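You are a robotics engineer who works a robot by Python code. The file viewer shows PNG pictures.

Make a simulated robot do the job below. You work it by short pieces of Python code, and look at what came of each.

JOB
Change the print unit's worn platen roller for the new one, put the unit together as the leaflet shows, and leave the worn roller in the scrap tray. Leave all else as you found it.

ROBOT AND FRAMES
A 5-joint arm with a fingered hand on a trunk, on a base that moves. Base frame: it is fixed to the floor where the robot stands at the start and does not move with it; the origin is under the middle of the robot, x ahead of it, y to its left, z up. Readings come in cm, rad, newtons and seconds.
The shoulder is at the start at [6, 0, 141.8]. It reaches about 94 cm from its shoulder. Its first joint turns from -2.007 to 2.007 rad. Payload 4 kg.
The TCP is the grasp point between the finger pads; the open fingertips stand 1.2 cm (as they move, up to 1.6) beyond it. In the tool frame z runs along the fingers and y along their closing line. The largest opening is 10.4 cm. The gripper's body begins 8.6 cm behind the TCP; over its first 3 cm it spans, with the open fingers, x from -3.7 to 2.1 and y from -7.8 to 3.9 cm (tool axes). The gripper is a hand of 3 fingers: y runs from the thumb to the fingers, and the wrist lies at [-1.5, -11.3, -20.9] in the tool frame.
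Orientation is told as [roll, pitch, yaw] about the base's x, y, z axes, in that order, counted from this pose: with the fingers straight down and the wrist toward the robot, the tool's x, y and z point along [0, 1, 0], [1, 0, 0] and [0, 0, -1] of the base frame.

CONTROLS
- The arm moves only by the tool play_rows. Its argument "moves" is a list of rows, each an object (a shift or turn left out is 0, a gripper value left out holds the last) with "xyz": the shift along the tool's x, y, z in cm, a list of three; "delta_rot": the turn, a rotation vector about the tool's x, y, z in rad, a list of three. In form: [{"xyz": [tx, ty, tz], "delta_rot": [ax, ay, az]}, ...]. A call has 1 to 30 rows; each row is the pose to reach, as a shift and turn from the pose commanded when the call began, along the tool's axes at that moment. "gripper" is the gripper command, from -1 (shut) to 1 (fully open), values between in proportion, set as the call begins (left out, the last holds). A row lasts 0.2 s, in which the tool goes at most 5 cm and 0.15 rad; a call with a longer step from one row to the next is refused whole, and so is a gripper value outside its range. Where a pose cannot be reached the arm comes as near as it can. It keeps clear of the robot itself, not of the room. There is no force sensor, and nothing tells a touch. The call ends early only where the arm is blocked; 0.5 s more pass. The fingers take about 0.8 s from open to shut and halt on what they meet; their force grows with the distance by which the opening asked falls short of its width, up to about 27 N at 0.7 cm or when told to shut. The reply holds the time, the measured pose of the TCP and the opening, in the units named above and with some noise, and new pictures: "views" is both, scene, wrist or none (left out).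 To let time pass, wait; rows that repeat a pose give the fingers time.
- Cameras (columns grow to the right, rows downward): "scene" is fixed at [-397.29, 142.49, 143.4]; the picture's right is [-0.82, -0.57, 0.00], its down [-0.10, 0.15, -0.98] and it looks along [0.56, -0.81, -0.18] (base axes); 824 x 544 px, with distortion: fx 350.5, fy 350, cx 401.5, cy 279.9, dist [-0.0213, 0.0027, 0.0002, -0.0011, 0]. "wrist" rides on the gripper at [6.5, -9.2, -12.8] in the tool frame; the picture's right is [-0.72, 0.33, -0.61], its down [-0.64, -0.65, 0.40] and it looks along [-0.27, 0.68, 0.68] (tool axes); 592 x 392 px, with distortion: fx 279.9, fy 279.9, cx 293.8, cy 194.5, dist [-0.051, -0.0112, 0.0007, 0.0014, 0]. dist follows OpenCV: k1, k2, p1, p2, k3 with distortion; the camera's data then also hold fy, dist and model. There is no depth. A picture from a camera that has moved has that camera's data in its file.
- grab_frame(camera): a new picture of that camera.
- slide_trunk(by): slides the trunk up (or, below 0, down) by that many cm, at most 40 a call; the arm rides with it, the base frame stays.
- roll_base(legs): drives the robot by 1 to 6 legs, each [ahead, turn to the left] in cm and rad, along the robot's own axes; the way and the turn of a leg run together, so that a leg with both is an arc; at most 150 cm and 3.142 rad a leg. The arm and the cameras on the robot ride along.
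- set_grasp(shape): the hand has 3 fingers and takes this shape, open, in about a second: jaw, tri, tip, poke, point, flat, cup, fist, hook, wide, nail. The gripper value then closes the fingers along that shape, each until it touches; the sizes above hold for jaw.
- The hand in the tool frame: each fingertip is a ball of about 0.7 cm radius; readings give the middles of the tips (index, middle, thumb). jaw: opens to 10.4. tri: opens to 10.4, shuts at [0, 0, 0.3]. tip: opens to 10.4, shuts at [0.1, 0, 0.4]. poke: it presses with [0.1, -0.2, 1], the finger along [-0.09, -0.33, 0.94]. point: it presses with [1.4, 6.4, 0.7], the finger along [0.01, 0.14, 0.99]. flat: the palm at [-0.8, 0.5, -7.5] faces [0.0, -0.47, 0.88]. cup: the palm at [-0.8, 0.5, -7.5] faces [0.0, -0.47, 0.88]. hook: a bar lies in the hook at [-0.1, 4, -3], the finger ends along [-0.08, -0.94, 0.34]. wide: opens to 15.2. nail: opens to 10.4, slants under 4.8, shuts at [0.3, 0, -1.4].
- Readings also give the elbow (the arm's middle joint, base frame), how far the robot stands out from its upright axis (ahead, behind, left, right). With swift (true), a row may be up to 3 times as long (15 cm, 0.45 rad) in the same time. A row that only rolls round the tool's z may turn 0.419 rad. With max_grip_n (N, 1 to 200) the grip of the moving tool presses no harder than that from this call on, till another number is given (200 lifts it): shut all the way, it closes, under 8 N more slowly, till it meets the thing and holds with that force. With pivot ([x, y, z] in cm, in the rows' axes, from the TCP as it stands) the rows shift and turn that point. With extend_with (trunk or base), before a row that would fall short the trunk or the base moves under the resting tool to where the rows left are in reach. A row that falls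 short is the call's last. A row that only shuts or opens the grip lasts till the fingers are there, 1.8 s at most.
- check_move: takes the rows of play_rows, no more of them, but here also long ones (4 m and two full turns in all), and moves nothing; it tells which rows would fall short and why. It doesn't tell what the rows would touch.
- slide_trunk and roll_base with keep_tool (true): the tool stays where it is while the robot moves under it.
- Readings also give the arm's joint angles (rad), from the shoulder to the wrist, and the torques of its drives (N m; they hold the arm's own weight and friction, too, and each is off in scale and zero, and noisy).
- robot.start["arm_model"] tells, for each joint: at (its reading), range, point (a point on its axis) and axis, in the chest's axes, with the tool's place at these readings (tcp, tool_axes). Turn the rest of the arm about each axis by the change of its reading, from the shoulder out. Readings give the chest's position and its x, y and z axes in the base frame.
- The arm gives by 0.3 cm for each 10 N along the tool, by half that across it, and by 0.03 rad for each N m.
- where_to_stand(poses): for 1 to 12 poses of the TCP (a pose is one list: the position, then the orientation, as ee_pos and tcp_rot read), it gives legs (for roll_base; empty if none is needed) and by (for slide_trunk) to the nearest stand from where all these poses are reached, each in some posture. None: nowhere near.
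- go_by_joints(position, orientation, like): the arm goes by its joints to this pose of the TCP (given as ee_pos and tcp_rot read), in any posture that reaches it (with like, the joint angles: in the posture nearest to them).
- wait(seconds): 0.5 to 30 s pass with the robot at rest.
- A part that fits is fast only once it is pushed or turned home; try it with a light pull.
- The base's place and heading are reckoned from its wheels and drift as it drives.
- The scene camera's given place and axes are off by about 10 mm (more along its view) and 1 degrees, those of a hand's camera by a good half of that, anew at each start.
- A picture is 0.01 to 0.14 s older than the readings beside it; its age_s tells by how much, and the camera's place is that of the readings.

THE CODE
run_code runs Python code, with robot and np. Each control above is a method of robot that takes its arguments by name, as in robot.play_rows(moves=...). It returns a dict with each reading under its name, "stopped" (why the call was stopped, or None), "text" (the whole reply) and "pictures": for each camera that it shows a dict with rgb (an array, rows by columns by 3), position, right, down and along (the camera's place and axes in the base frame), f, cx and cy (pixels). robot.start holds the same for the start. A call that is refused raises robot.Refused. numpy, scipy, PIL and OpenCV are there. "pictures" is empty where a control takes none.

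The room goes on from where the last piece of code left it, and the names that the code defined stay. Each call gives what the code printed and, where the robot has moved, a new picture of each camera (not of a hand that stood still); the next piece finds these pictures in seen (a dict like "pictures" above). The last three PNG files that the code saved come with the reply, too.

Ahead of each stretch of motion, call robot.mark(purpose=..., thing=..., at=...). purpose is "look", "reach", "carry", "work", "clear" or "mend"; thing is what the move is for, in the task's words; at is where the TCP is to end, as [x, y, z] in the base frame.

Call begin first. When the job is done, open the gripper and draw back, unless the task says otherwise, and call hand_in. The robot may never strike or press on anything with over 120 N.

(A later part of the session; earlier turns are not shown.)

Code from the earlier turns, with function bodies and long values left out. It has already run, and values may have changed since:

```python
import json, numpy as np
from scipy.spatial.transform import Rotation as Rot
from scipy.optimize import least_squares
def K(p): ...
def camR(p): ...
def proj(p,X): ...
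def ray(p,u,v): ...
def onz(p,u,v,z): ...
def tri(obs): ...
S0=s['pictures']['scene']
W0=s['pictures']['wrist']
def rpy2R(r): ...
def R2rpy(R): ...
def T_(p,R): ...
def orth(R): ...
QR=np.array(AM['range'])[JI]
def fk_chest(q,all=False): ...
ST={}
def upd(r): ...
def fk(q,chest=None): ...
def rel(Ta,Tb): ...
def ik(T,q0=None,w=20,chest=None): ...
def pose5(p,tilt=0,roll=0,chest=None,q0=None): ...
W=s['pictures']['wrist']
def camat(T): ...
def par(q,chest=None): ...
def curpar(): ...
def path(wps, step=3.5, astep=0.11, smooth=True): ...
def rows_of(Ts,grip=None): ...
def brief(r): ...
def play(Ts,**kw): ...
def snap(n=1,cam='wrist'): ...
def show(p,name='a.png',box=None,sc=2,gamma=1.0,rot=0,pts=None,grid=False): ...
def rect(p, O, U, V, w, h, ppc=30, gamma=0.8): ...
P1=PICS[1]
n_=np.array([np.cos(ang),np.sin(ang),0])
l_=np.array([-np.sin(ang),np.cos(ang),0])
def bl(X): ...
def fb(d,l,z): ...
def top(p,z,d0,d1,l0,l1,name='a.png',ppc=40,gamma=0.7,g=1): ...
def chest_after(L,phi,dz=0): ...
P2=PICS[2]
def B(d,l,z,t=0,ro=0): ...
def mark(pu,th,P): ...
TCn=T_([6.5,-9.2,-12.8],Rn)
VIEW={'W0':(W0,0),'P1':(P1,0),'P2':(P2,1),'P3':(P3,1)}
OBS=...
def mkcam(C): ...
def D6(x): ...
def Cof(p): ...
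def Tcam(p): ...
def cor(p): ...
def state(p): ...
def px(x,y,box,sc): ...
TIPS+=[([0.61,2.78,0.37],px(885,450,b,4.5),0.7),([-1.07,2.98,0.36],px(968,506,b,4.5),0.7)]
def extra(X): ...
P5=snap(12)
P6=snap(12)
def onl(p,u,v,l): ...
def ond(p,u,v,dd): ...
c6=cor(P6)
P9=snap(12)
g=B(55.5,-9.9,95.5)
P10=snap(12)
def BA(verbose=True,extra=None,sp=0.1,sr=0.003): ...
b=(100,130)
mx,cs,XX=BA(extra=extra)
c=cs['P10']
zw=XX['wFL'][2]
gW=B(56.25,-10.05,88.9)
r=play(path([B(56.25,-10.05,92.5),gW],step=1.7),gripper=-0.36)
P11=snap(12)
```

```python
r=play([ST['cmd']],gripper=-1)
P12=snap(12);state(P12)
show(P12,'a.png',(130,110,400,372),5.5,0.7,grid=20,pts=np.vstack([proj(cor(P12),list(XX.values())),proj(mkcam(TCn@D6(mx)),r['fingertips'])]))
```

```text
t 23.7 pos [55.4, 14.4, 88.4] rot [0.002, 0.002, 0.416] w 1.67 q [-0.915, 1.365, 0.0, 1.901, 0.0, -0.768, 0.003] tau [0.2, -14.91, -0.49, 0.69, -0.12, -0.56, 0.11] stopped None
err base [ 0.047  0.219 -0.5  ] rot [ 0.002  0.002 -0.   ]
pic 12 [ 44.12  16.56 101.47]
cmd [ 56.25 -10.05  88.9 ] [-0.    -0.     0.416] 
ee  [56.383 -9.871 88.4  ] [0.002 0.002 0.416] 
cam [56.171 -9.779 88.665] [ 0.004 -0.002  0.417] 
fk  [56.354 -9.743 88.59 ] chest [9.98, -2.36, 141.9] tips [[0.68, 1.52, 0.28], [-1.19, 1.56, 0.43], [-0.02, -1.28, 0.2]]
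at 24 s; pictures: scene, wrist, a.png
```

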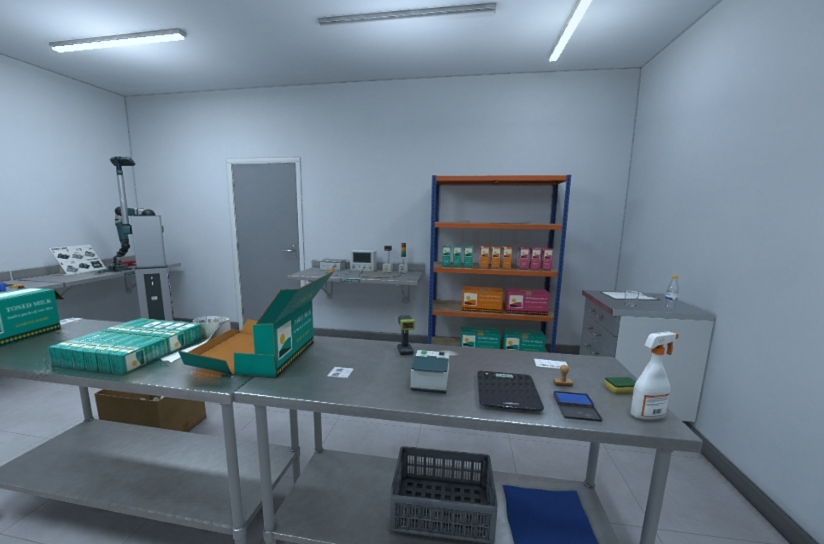

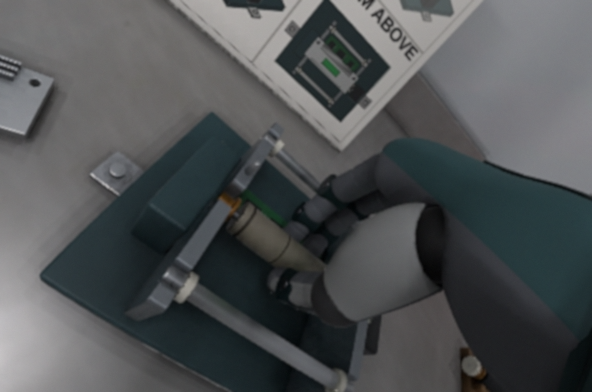

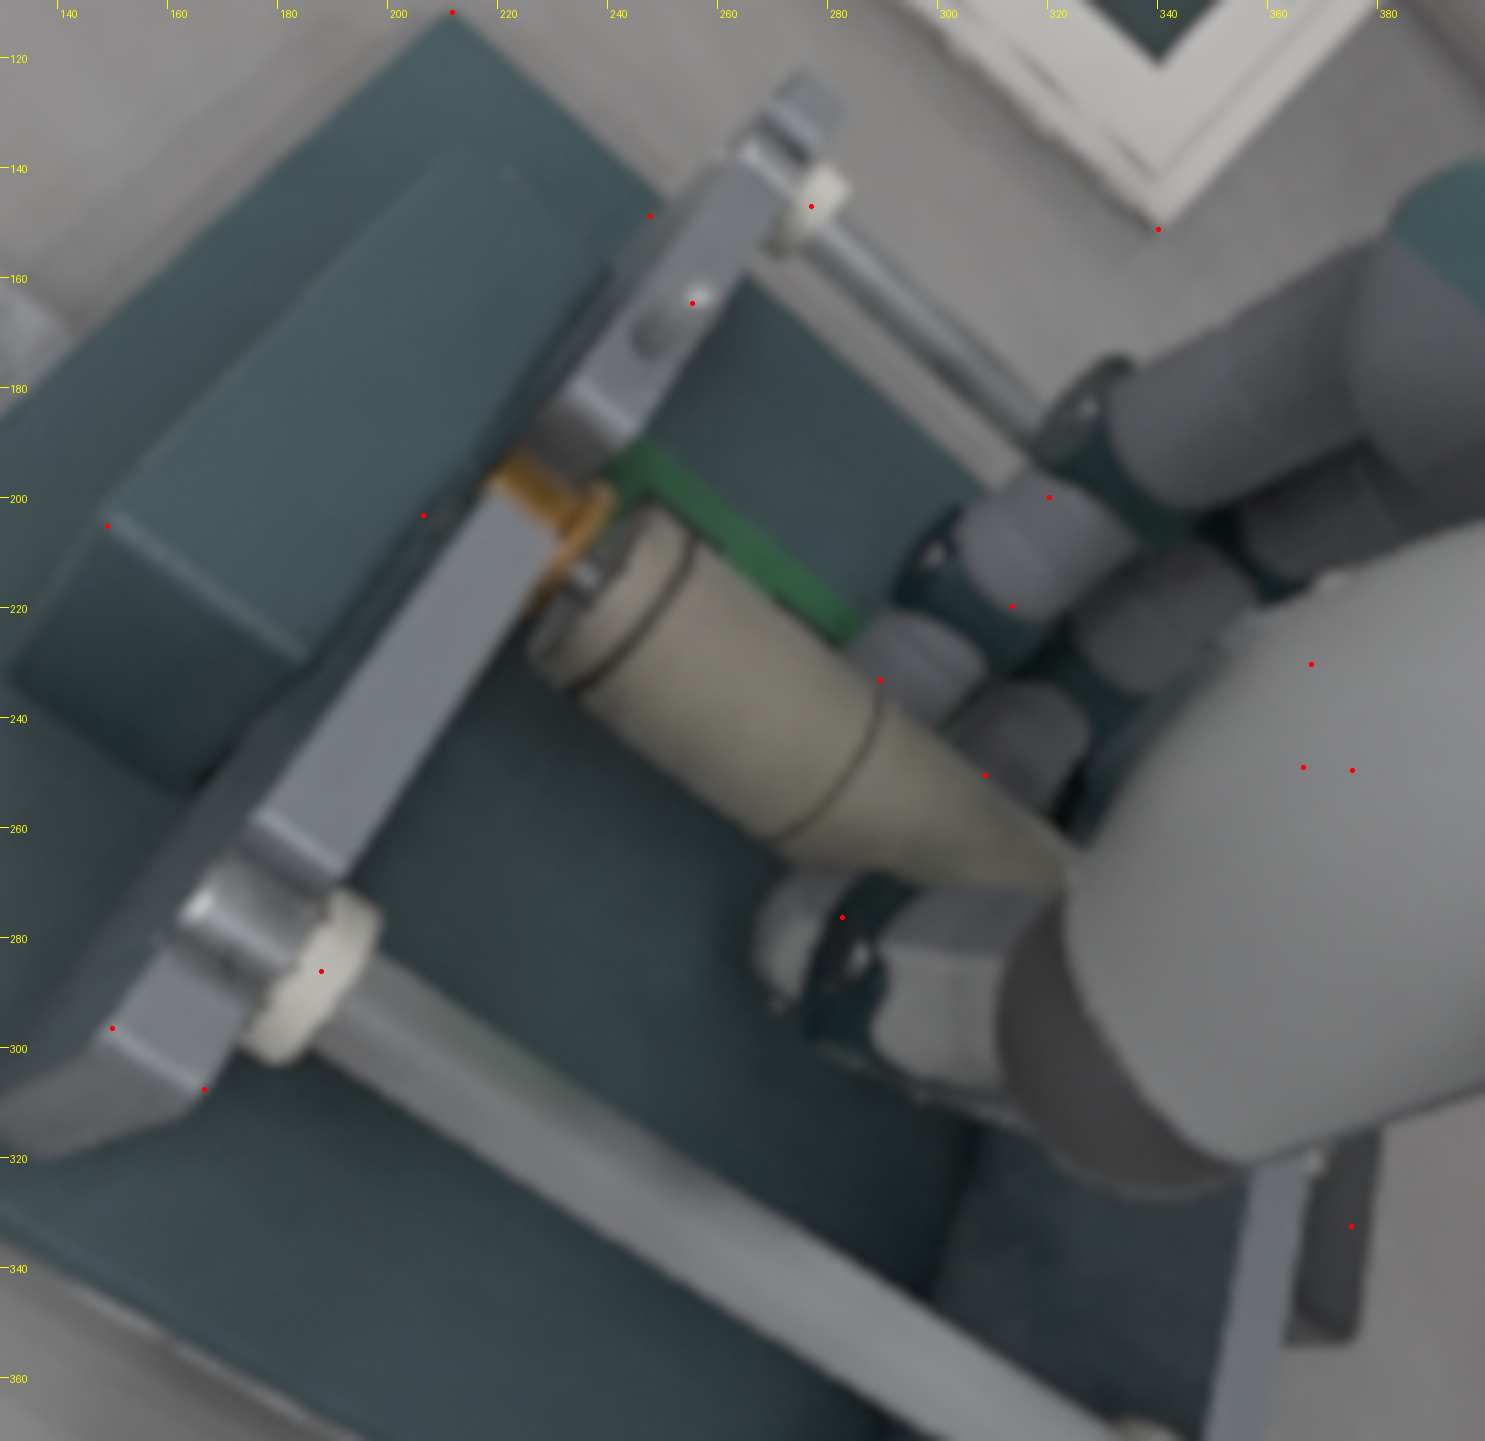

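```python
g=B(56.25,-10.05,92.4)
mark('work','worn platen roller (lift out of its slots)',g)
r=play([pose5(fb(56.25,-10.05,z),0,0)[0] for z in (89.3,89.7,90.2,90.8,91.6,92.4)])
P13=snap(16);state(P13)
show(P13,'a.png',(130,110,400,372),5.5,0.7,grid=20,pts=np.vstack([proj(cor(P13),list(XX.values())),proj(mkcam(TCn@D6(mx)),r['fingertips'])]))
```

```text
t 25.4 pos [55.14, 14.2, 92.21] rot [0.002, 0.002, 0.416] w 1.48 q [-0.913, 1.258, 0.0, 1.997, 0.0, -0.757, 0.003] tau [0.65, -15.2, -1.03, -0.14, -0.12, -0.63, 0.02] stopped None
err base [-0.213  0.019 -0.19 ] rot [0.002 0.002 0.   ]
pic 13 [ 43.94  16.34 105.07]
cmd [ 56.25 -10.05  92.4 ] [-0.    -0.     0.416] 
ee  [56.064 -9.945 92.21 ] [0.002 0.002 0.416] 
cam [55.934 -9.947 92.299] [ 0.001 -0.004  0.416] 
fk  [56.173 -9.828 92.205] chest [9.95, -2.37, 141.91] tips [[0.68, 1.52, 0.28], [-0.93, 1.6, 0.36], [-0.04, -1.19, 0.16]]
at 25 s; pictures: scene, wrist, a.png
```

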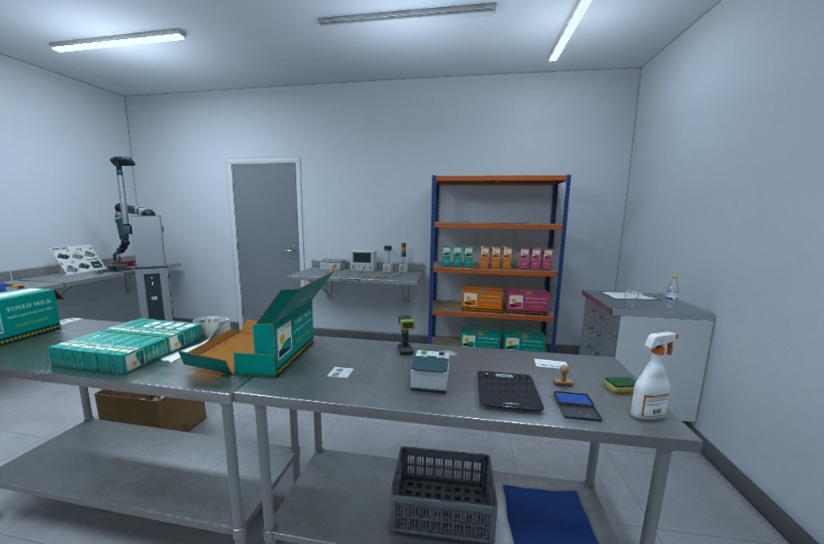

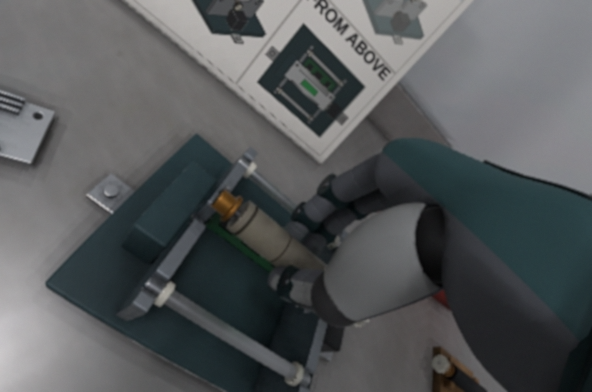

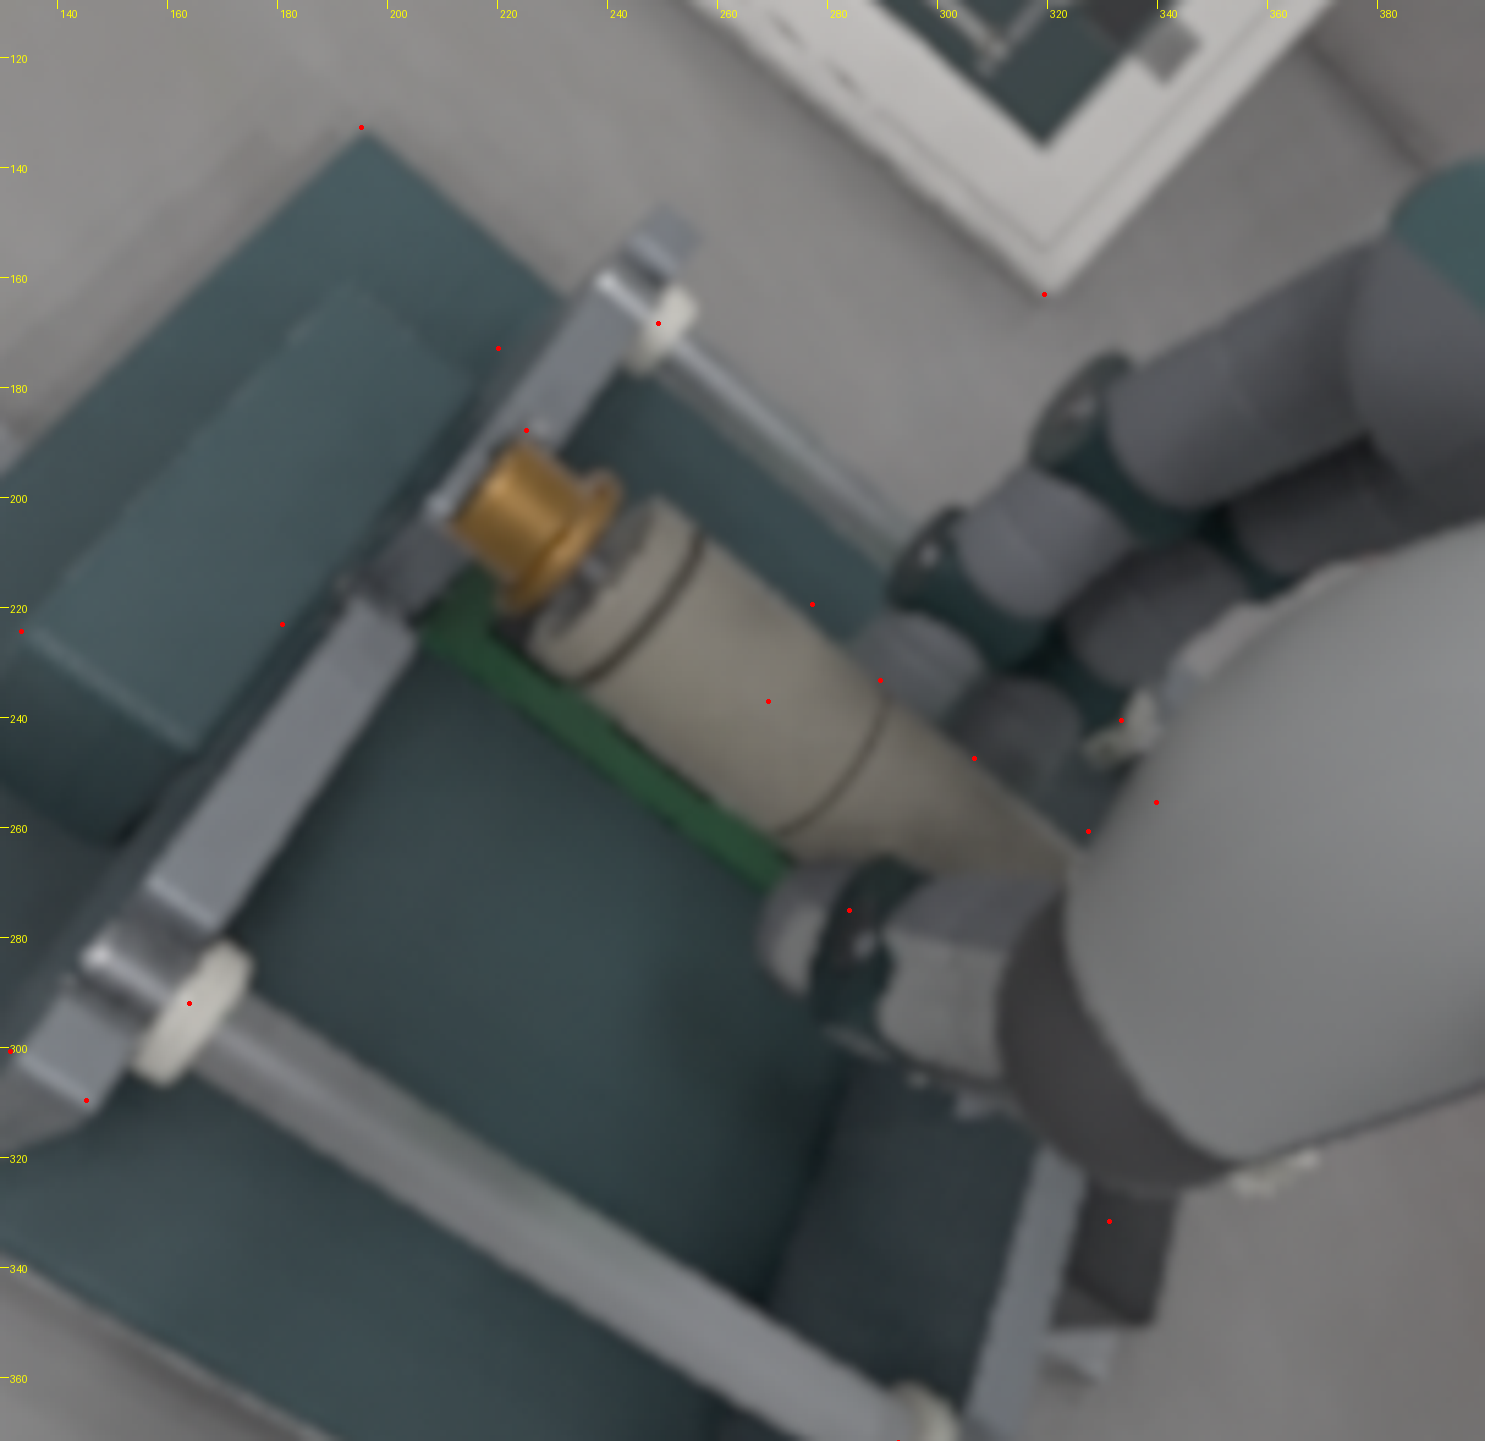

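```python
SC=robot.grab_frame(camera='scene')['pictures']['scene']
show(S0,'a.png',(110,195,215,345),8,0.7,grid=10)
show(SC,'b.png',(110,195,215,345),8,0.7,grid=10)
def onplane(p,u,v,N,d0):
    d=ray(p,u,v);o=np.array(p['position']);return o+d*(d0-o@N)/(d@N)
# room corner from two wrist views
def vline(obs):
    A=[];b_=[]
    for p,u,v in obs:
        d=ray(p,u,v);N=np.array([-d[1],d[0]]);A.append(N);b_.append(N@p['position'][:2])
    return np.linalg.lstsq(np.array(A),np.array(b_),rcond=None)[0]
print('corner',bl(np.r_[vline([(cor(W0),200,52),(cor(P2),500,68),(cor(P1),445,328)]),0]))
print('bench corner',bl(onz(cor(W0),295,195,83.8)),bl(onz(cor(W0),0,208,83.8)))
```

```text
corner [100.415 -83.046   0.   ]
bench corner [ 38.189 -72.26   83.8  ] [ 37.606 -18.209  83.8  ]
at 25 s; pictures: a.png, b.png
```

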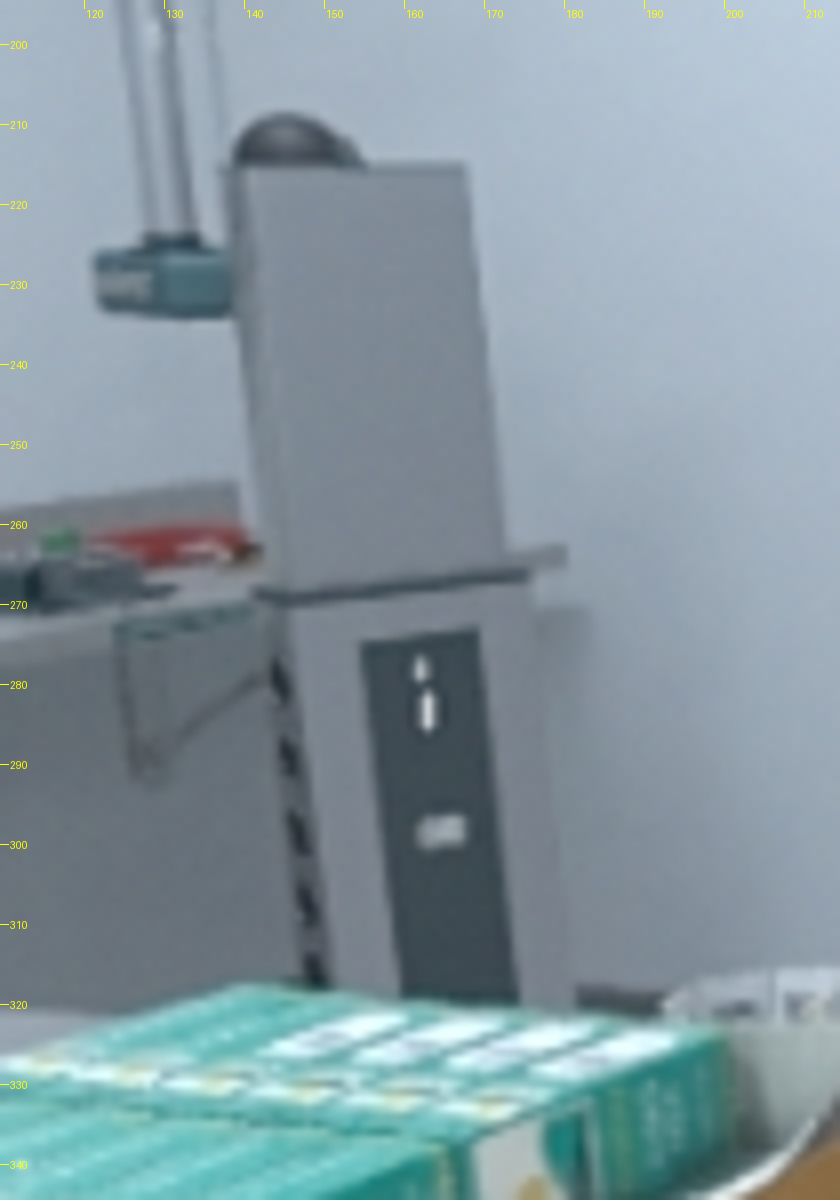

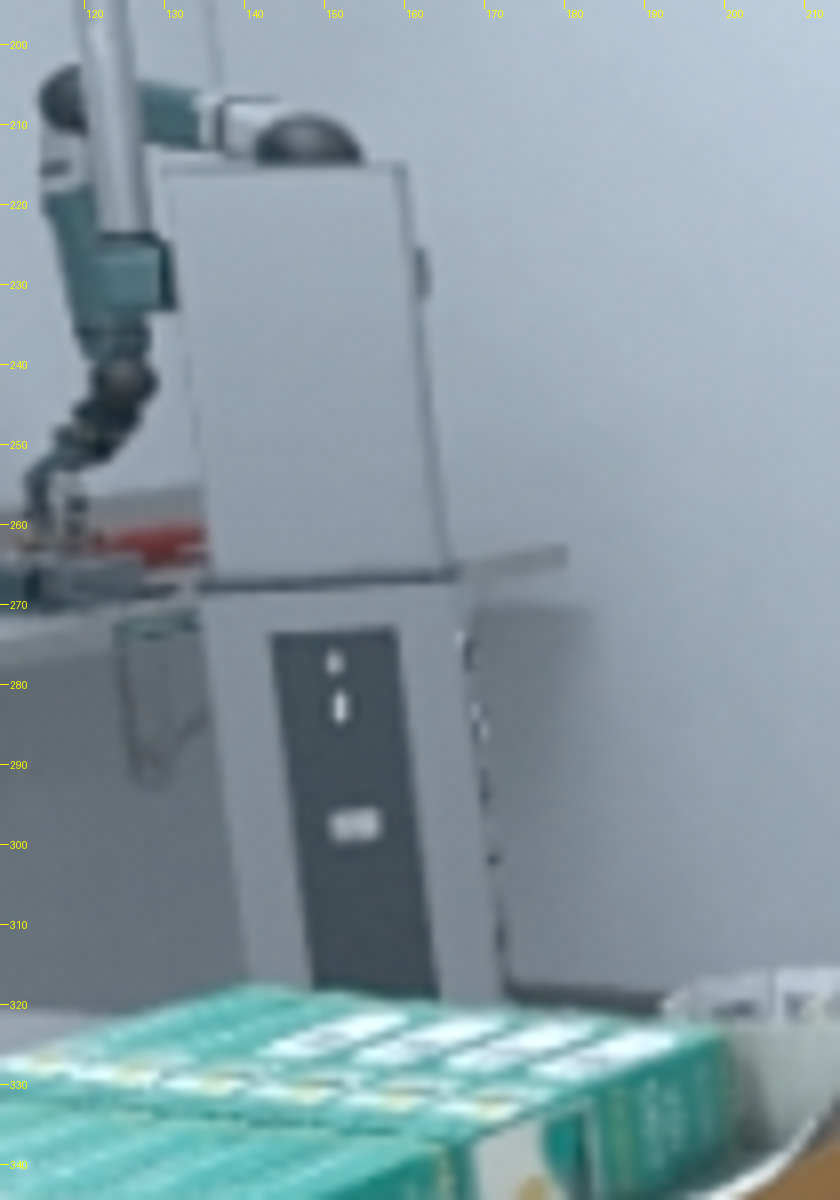

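```python
def slant(R,u):
    # slant of the closing line, and lean of the axis in the hand
    uh=R.T@u; return np.degrees(np.arcsin(-R[2,1])),np.degrees(np.arcsin(uh[2])),np.degrees(np.arcsin(uh[1]))
def solve_axis(P_tool,P_world,u_tool,u_world,q0,chest=None):
    # tool point P_tool onto P_world, tool direction u_tool along u_world (5 constraints)
    def f(q):
        F=fk(q,chest);return np.r_[F[:3,:3]@P_tool+F[:3,3]-P_world,30*(F[:3,:3]@u_tool-u_world)]
    r=least_squares(f,np.clip(q0,QR[:,0]+1e-4,QR[:,1]-1e-4),bounds=(QR[:,0],QR[:,1]),xtol=1e-12,ftol=1e-12)
    if np.abs(r.fun).max()>0.02: print('short',r.fun)
    return r.x
def solve_pick(P,u,roll,q0,chest=None):
    # closing line square to u, roll joint given
    def f(q):
        F=fk(q,chest);return np.r_[F[:3,3]-P,30*(F[:3,1]@u),30*(q[4]-roll)]
    r=least_squares(f,q0,xtol=1e-12,ftol=1e-12);return r.x
def solve_sig(P,u,sig,q0,chest=None):
    def f(q):
        F=fk(q,chest);return np.r_[F[:3,3]-P,30*(F[:3,1]@u),30*(-F[2,1]-np.sin(sig))]
    r=least_squares(f,q0,xtol=1e-12,ftol=1e-12);return r.x
print(ST['r']['robot x, y, heading'],ST['r']['chest axes'])
hd=np.arctan2(ST['r']['chest axes'][1][0],ST['r']['chest axes'][0][0]);print(hd)
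def chest_after(L,phi,C=None):
    C=ST['chest'] if C is None else C
    c=2*L/phi*np.sin(phi/2) if abs(phi)>1e-6 else L
    return C@T_([c*np.cos(phi/2),c*np.sin(phi/2),0],Rot.from_euler('z',phi).as_matrix())
for phi in (-0.2,-0.3):
  for L in (28,29,30,31):
    C=chest_after(L,phi);q=solve_sig(fb(61.5,-44.27,86.1),l_,np.radians(4),np.array([-1.1,1.2,1.6,1.0,2.9]),C);F=fk(q,C)
    print(phi,L,'shoulder',bl((C@[6,0,0,1])[:3]),'col',bl((C@[-9,12.5,0,1])[:3])[0].round(1),'q',q,np.round(slant(F[:3,:3],l_),1),'hand after',bl(fk(ST['q'],C)[:3,3]))
```

```text
[9.78, -2.14, -0.492] [[0.8806, -0.4738, -0.0001], [0.4738, 0.8806, -0.0003], [0.0002, 0.0002, 1.0]]
0.4936162625941708
-0.2 28 shoulder [ 25.327 -35.496 141.91 ] col 30.0 q [-0.894  1.491  1.379  0.865  2.859] [ 4.  9. -0.] hand after [ 69.149 -43.127  92.205]
-0.2 29 shoulder [ 25.85  -36.346 141.91 ] col 30.6 q [-0.916  1.481  1.412  0.838  2.887] [4.  8.1 0. ] hand after [ 69.672 -43.978  92.205]
-0.2 30 shoulder [ 26.372 -37.197 141.91 ] col 31.1 q [-0.94   1.473  1.443  0.813  2.917] [ 4.   7.1 -0. ] hand after [ 70.195 -44.828  92.205]
-0.2 31 shoulder [ 26.895 -38.047 141.91 ] col 31.6 q [-0.964  1.466  1.472  0.789  2.947] [ 4.   6.1 -0. ] hand after [ 70.718 -45.679  92.205]
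-0.3 28 shoulder [ 23.538 -36.381 141.91 ] col 30.1 q [-1.031  1.508  1.318  0.905  2.906] [4.  7.5 0. ] hand after [ 66.38  -48.349  92.205]
-0.3 29 shoulder [ 24.017 -37.255 141.91 ] col 30.6 q [-1.054  1.498  1.348  0.88   2.935] [ 4.   6.5 -0. ] hand after [ 66.858 -49.223  92.205]
-0.3 30 shoulder [ 24.495 -38.128 141.91 ] col 31.1 q [-1.078  1.49   1.377  0.857  2.965] [4.  5.6 0. ] hand after [ 67.337 -50.096  92.205]
-0.3 31 shoulder [ 24.974 -39.002 141.91 ] col 31.6 q [-1.103  1.483  1.404  0.836  2.996] [4.  4.6 0. ] hand after [ 67.816 -50.97   92.205]
at 25 s; pictures: none, as the robot has not moved
```

```python
CH_A=ST['chest'].copy()
mark('carry','worn platen roller (to the scrap tray)',fb(77.7,-42.4,86))
r=play(path([B(57.5,-11,96.5)],step=2.5))
P14=snap(12);state(P14)
Tloc=np.linalg.inv(ST['chest'])@ST['cmd']
r=robot.roll_base(legs=[[31.8,-0.2]]);upd(r);print(r['text'])
ST['cmd']=ST['chest']@Tloc
print('shoulder',bl((ST['chest']@[6,0,0,1])[:3]))
P15=snap(12);state(P15)
show(P14,'a.png',(130,130,400,392),5,0.7,grid=20)
show(P15,'b.png',sc=2.5,gamma=0.7,pts=proj(cor(P15),[XX[k] for k in ('leaf','trayB','trayT','scrap','gear','rend','bBR')]))
```

```text
t 26.2 pos [56.81, 13.86, 96.21] rot [0.003, 0.002, 0.395] w 1.48 q [-0.892, 1.134, 0.0, 2.053, 0.0, -0.689, 0.003] tau [0.03, -15.54, -1.23, -1.19, -0.16, -0.63, 0.09] stopped None
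err base [-0.074  0.025 -0.29 ] rot [0.002 0.003 0.001]
pic 14 [ 45.64  16.26 109.09]
cmd [ 57.5 -11.   96.5] [-0.    -0.     0.396] 
ee  [ 57.443 -10.947  96.21 ] [0.003 0.002 0.395] 
cam [ 57.283 -10.905  96.297] [ 0.002 -0.002  0.394] 
fk  [ 57.513 -10.802  96.34 ] chest [9.96, -2.37, 141.9] tips [[0.68, 1.52, 0.28], [-0.93, 1.6, 0.36], [-0.04, -1.19, 0.16]]
time: 28.6
ee_pos: [85.86, -14.06, 96.28]
tcp_rot: [0.002, 0.005, 0.193]
grip_width: 1.41
shape: jaw
fingertips: [[0.71, 1.55, 0.37], [-0.93, 1.6, 0.36], [0.16, -1.29, 0.21]]
joint angles: [-0.892, 1.133, 0.0, 2.053, 0.0, -0.688, 0.002]
joint torques: [0.47, -15.28, -1.2, -0.69, -0.15, -0.66, 0.13]
elbow: [72.63, -18.04, 153.15]
trunk travel left (down, up): [-93.1, 5.9]
robot x, y, heading: [36.29, -20.36, -0.693]
stands out: [38.6, 28.6, 41.1, 32.6]
chest position: [36.68, -20.55, 141.77]
chest axes: [[0.7668, -0.6419, -0.0007], [0.6419, 0.7668, -0.0003], [0.0008, -0.0002, 1.0]]
shoulder [ 27.466 -39.313 141.77 ]
pic 15 [ 75.49  -9.48 109.01]
cmd [ 72.339 -48.395  96.37 ] [-0.    -0.     0.195] 
ee  [ 72.299 -48.4    96.28 ] [0.002 0.005 0.193] 
cam [ 72.221 -48.391  96.222] [ 0.002 -0.003  0.191] 
fk  [ 72.413 -48.213  96.244] chest [36.68, -20.55, 141.77] tips [[0.71, 1.55, 0.37], [-0.93, 1.6, 0.36], [0.16, -1.29, 0.21]]
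at 29 s; pictures: scene, wrist, a.png, b.png
```

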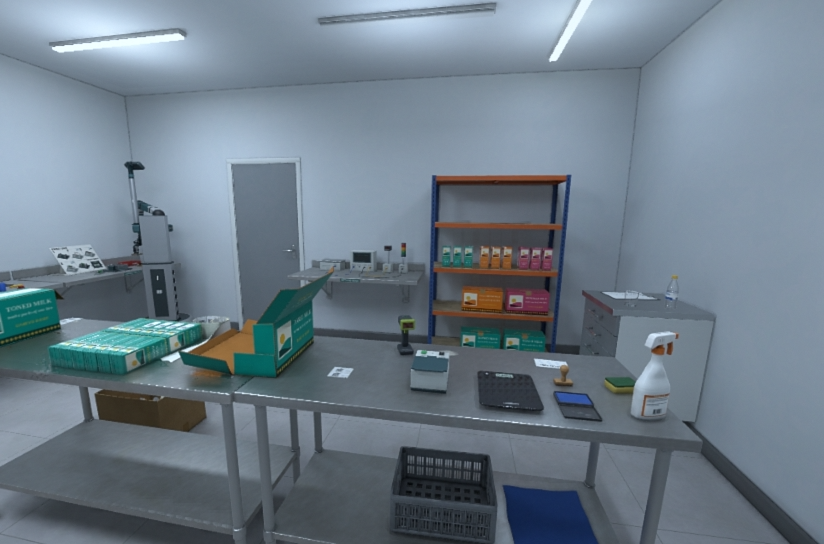

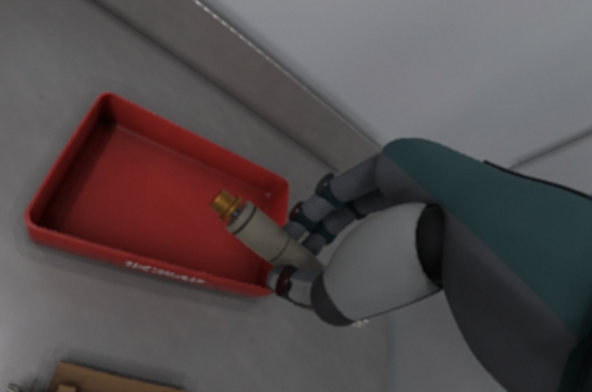

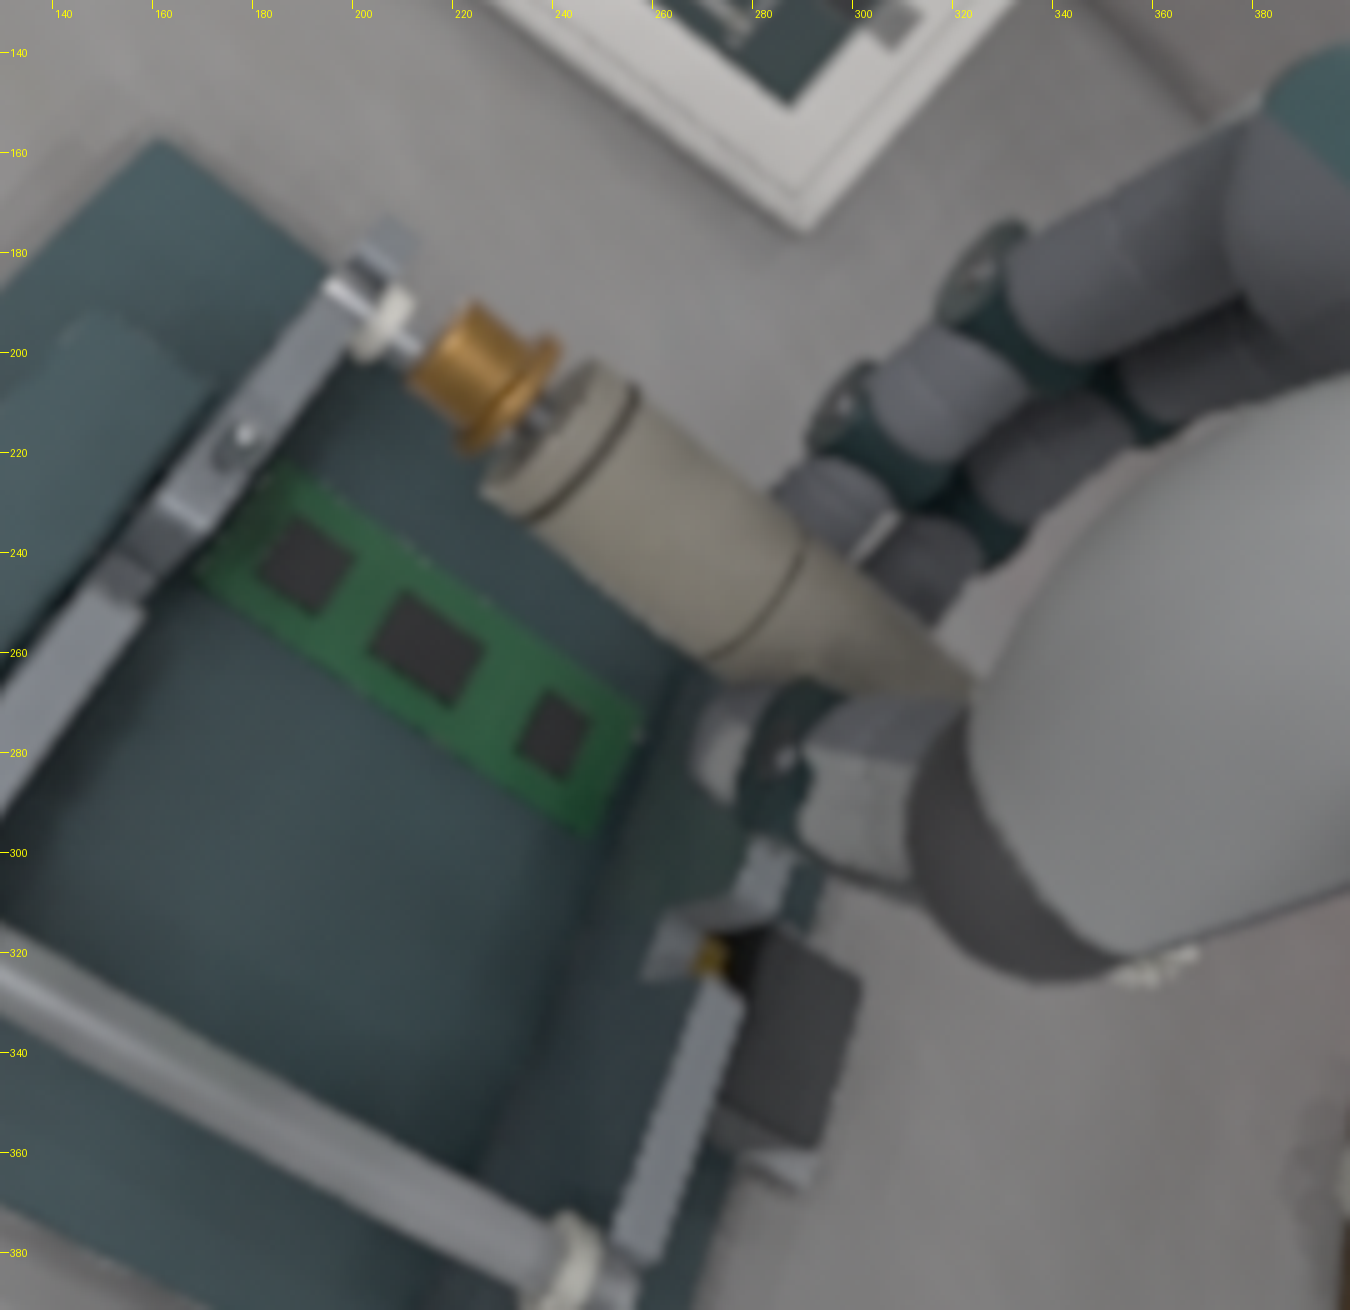

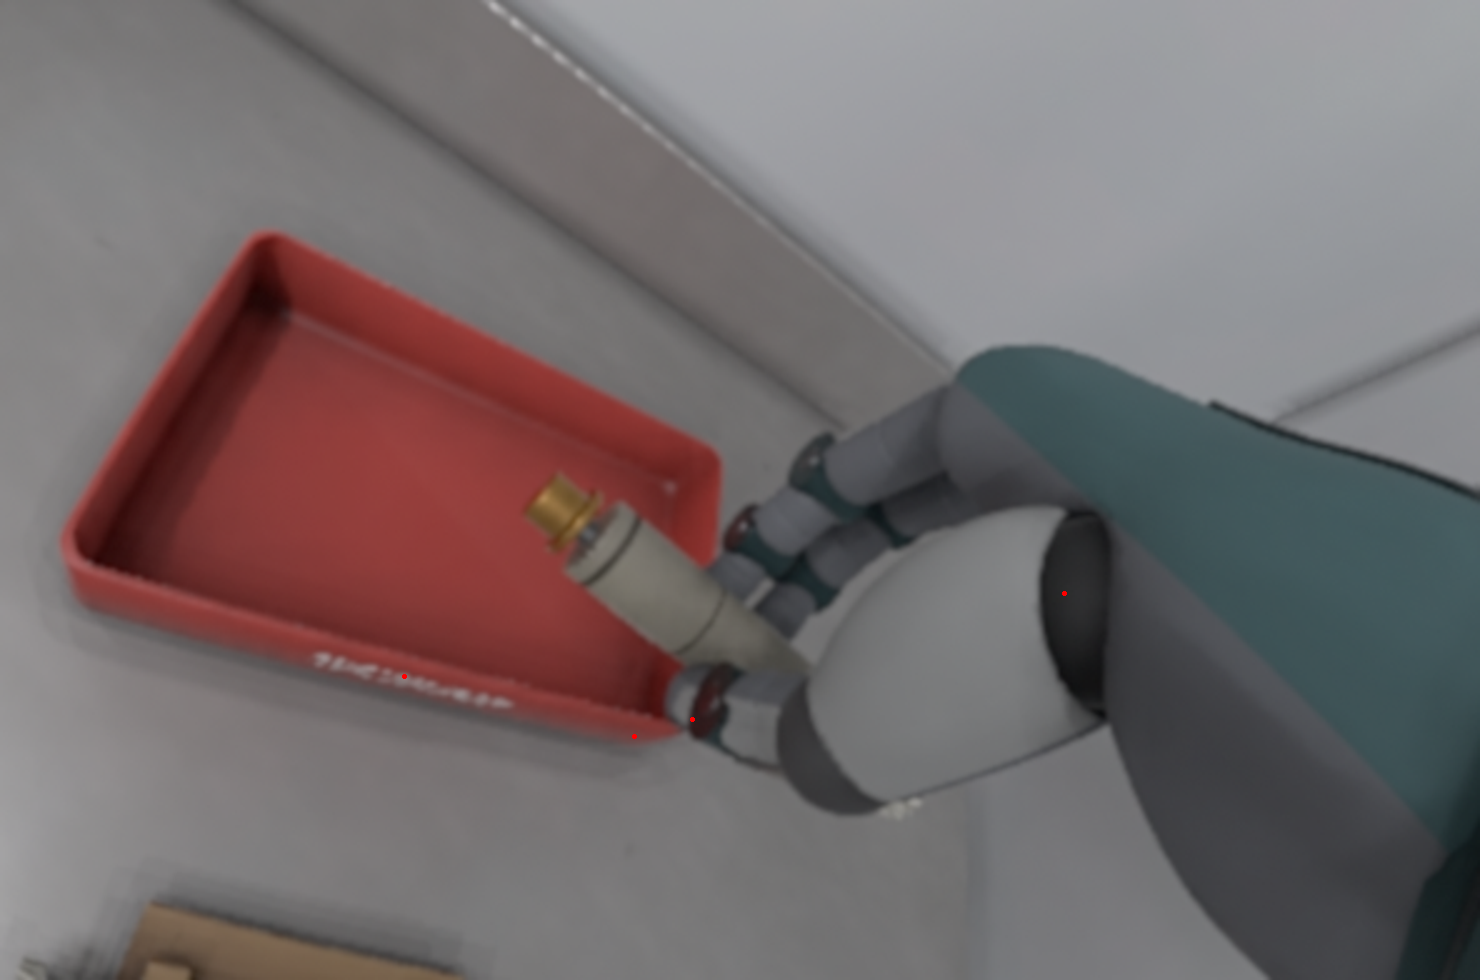

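```python
c=cor(P15)
top(c,87.45,62,90,-58,-30,'a.png',ppc=36)
top(c,84.1,62,90,-58,-30,'b.png',ppc=36)
```

```text
at 29 s; pictures: a.png, b.png
```

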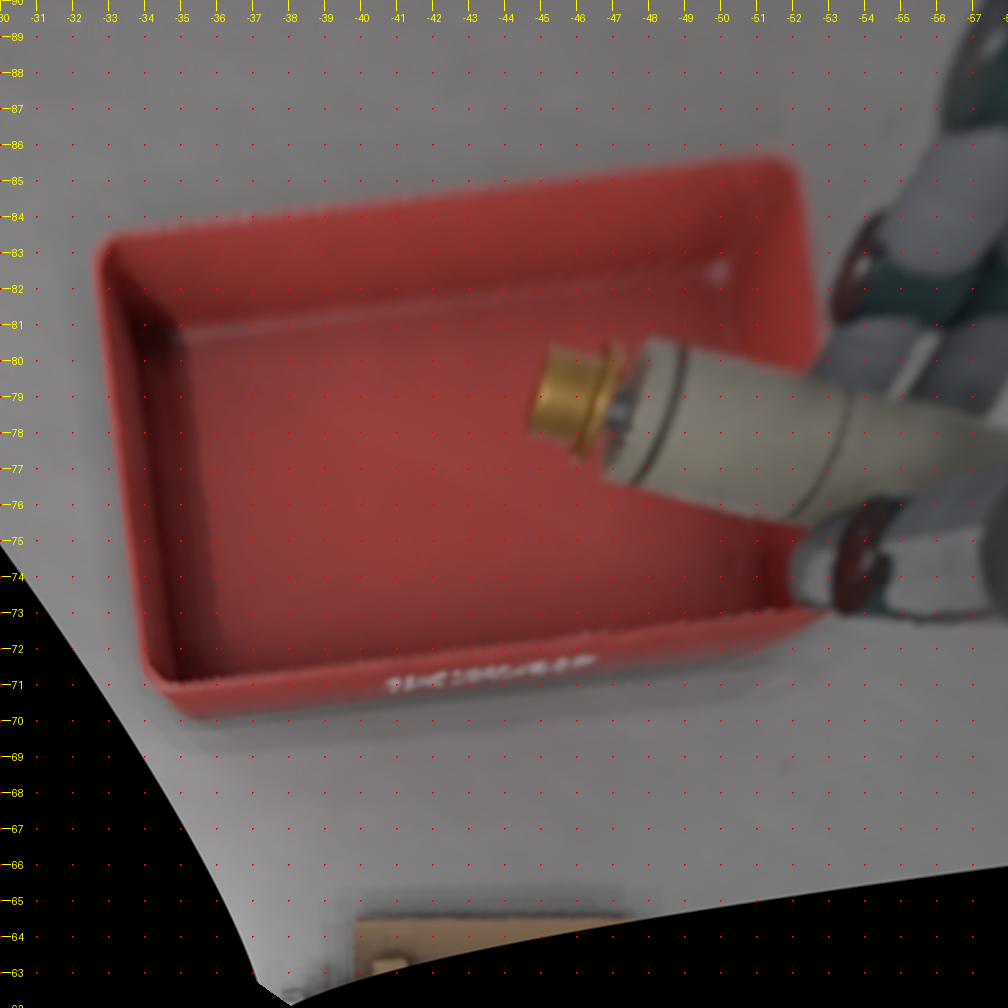

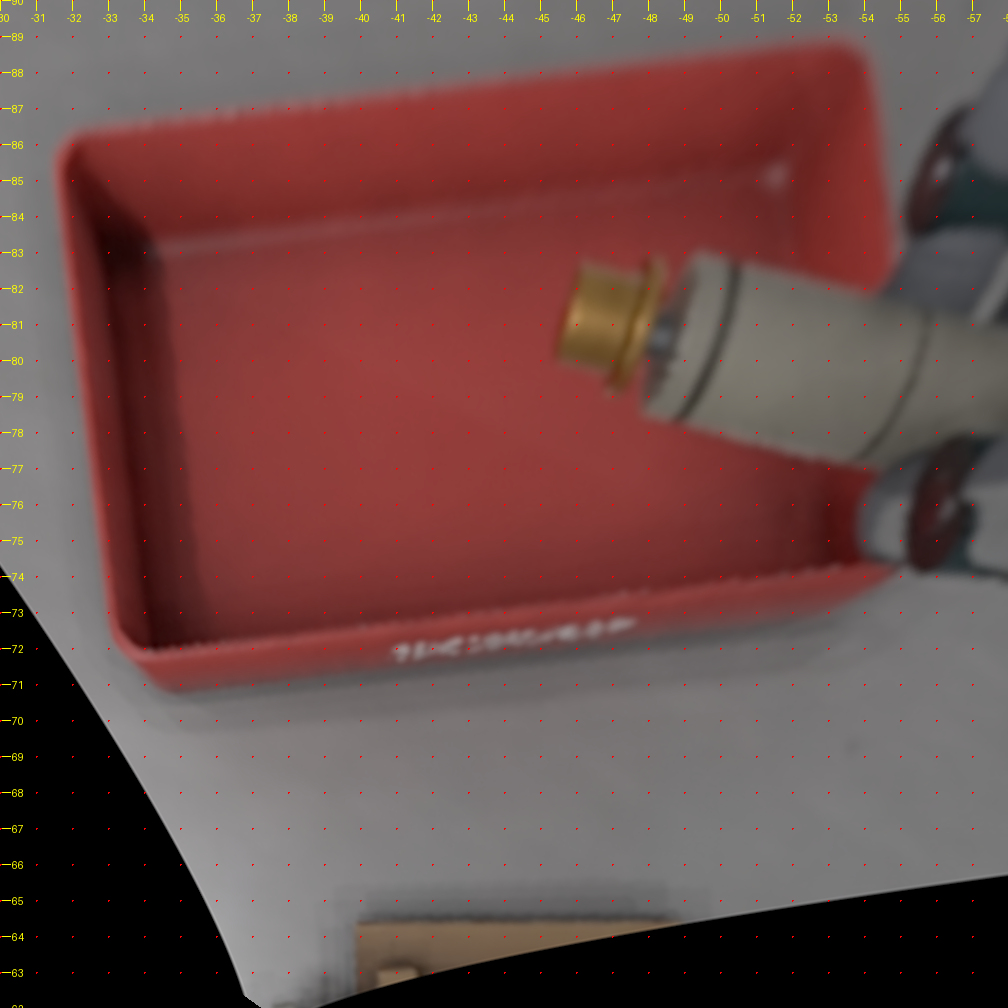

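```python
gT=B(78.2,-42.5,85.5)
mark('carry','worn platen roller (into the scrap tray)',gT)
Ts=path([B(78.0,-42.8,91.5),B(78.2,-42.5,87.2)],step=3)+[pose5(fb(78.2,-42.5,z),0,0)[0] for z in (86.1,85.5)]
r=play(Ts)
P16=snap(8);state(P16)
```

```text
t 30.4 pos [88.57, -6.01, 85.35] rot [0.005, -0.001, 0.333] w 1.41 q [-1.035, 1.468, 0.0, 1.628, 0.0, -0.6, 0.007] tau [0.43, -16.3, -1.04, -2.01, -0.17, -0.83, 0.16] stopped None
err base [-0.213  0.234 -0.15 ] rot [-0.001  0.005  0.002]
pic 16 [77.67 -2.97 98.23]
cmd [ 78.2 -42.5  85.5] [-0.    -0.     0.335] 
ee  [ 78.103 -42.198  85.35 ] [ 0.005 -0.001  0.333] 
cam [ 78.037 -42.21   85.438] [ 0.005 -0.004  0.331] 
fk  [ 78.229 -41.896  85.302] chest [36.55, -20.35, 141.7] tips [[0.71, 1.55, 0.37], [-0.93, 1.6, 0.36], [0.16, -1.29, 0.21]]
at 30 s; pictures: scene, wrist
```

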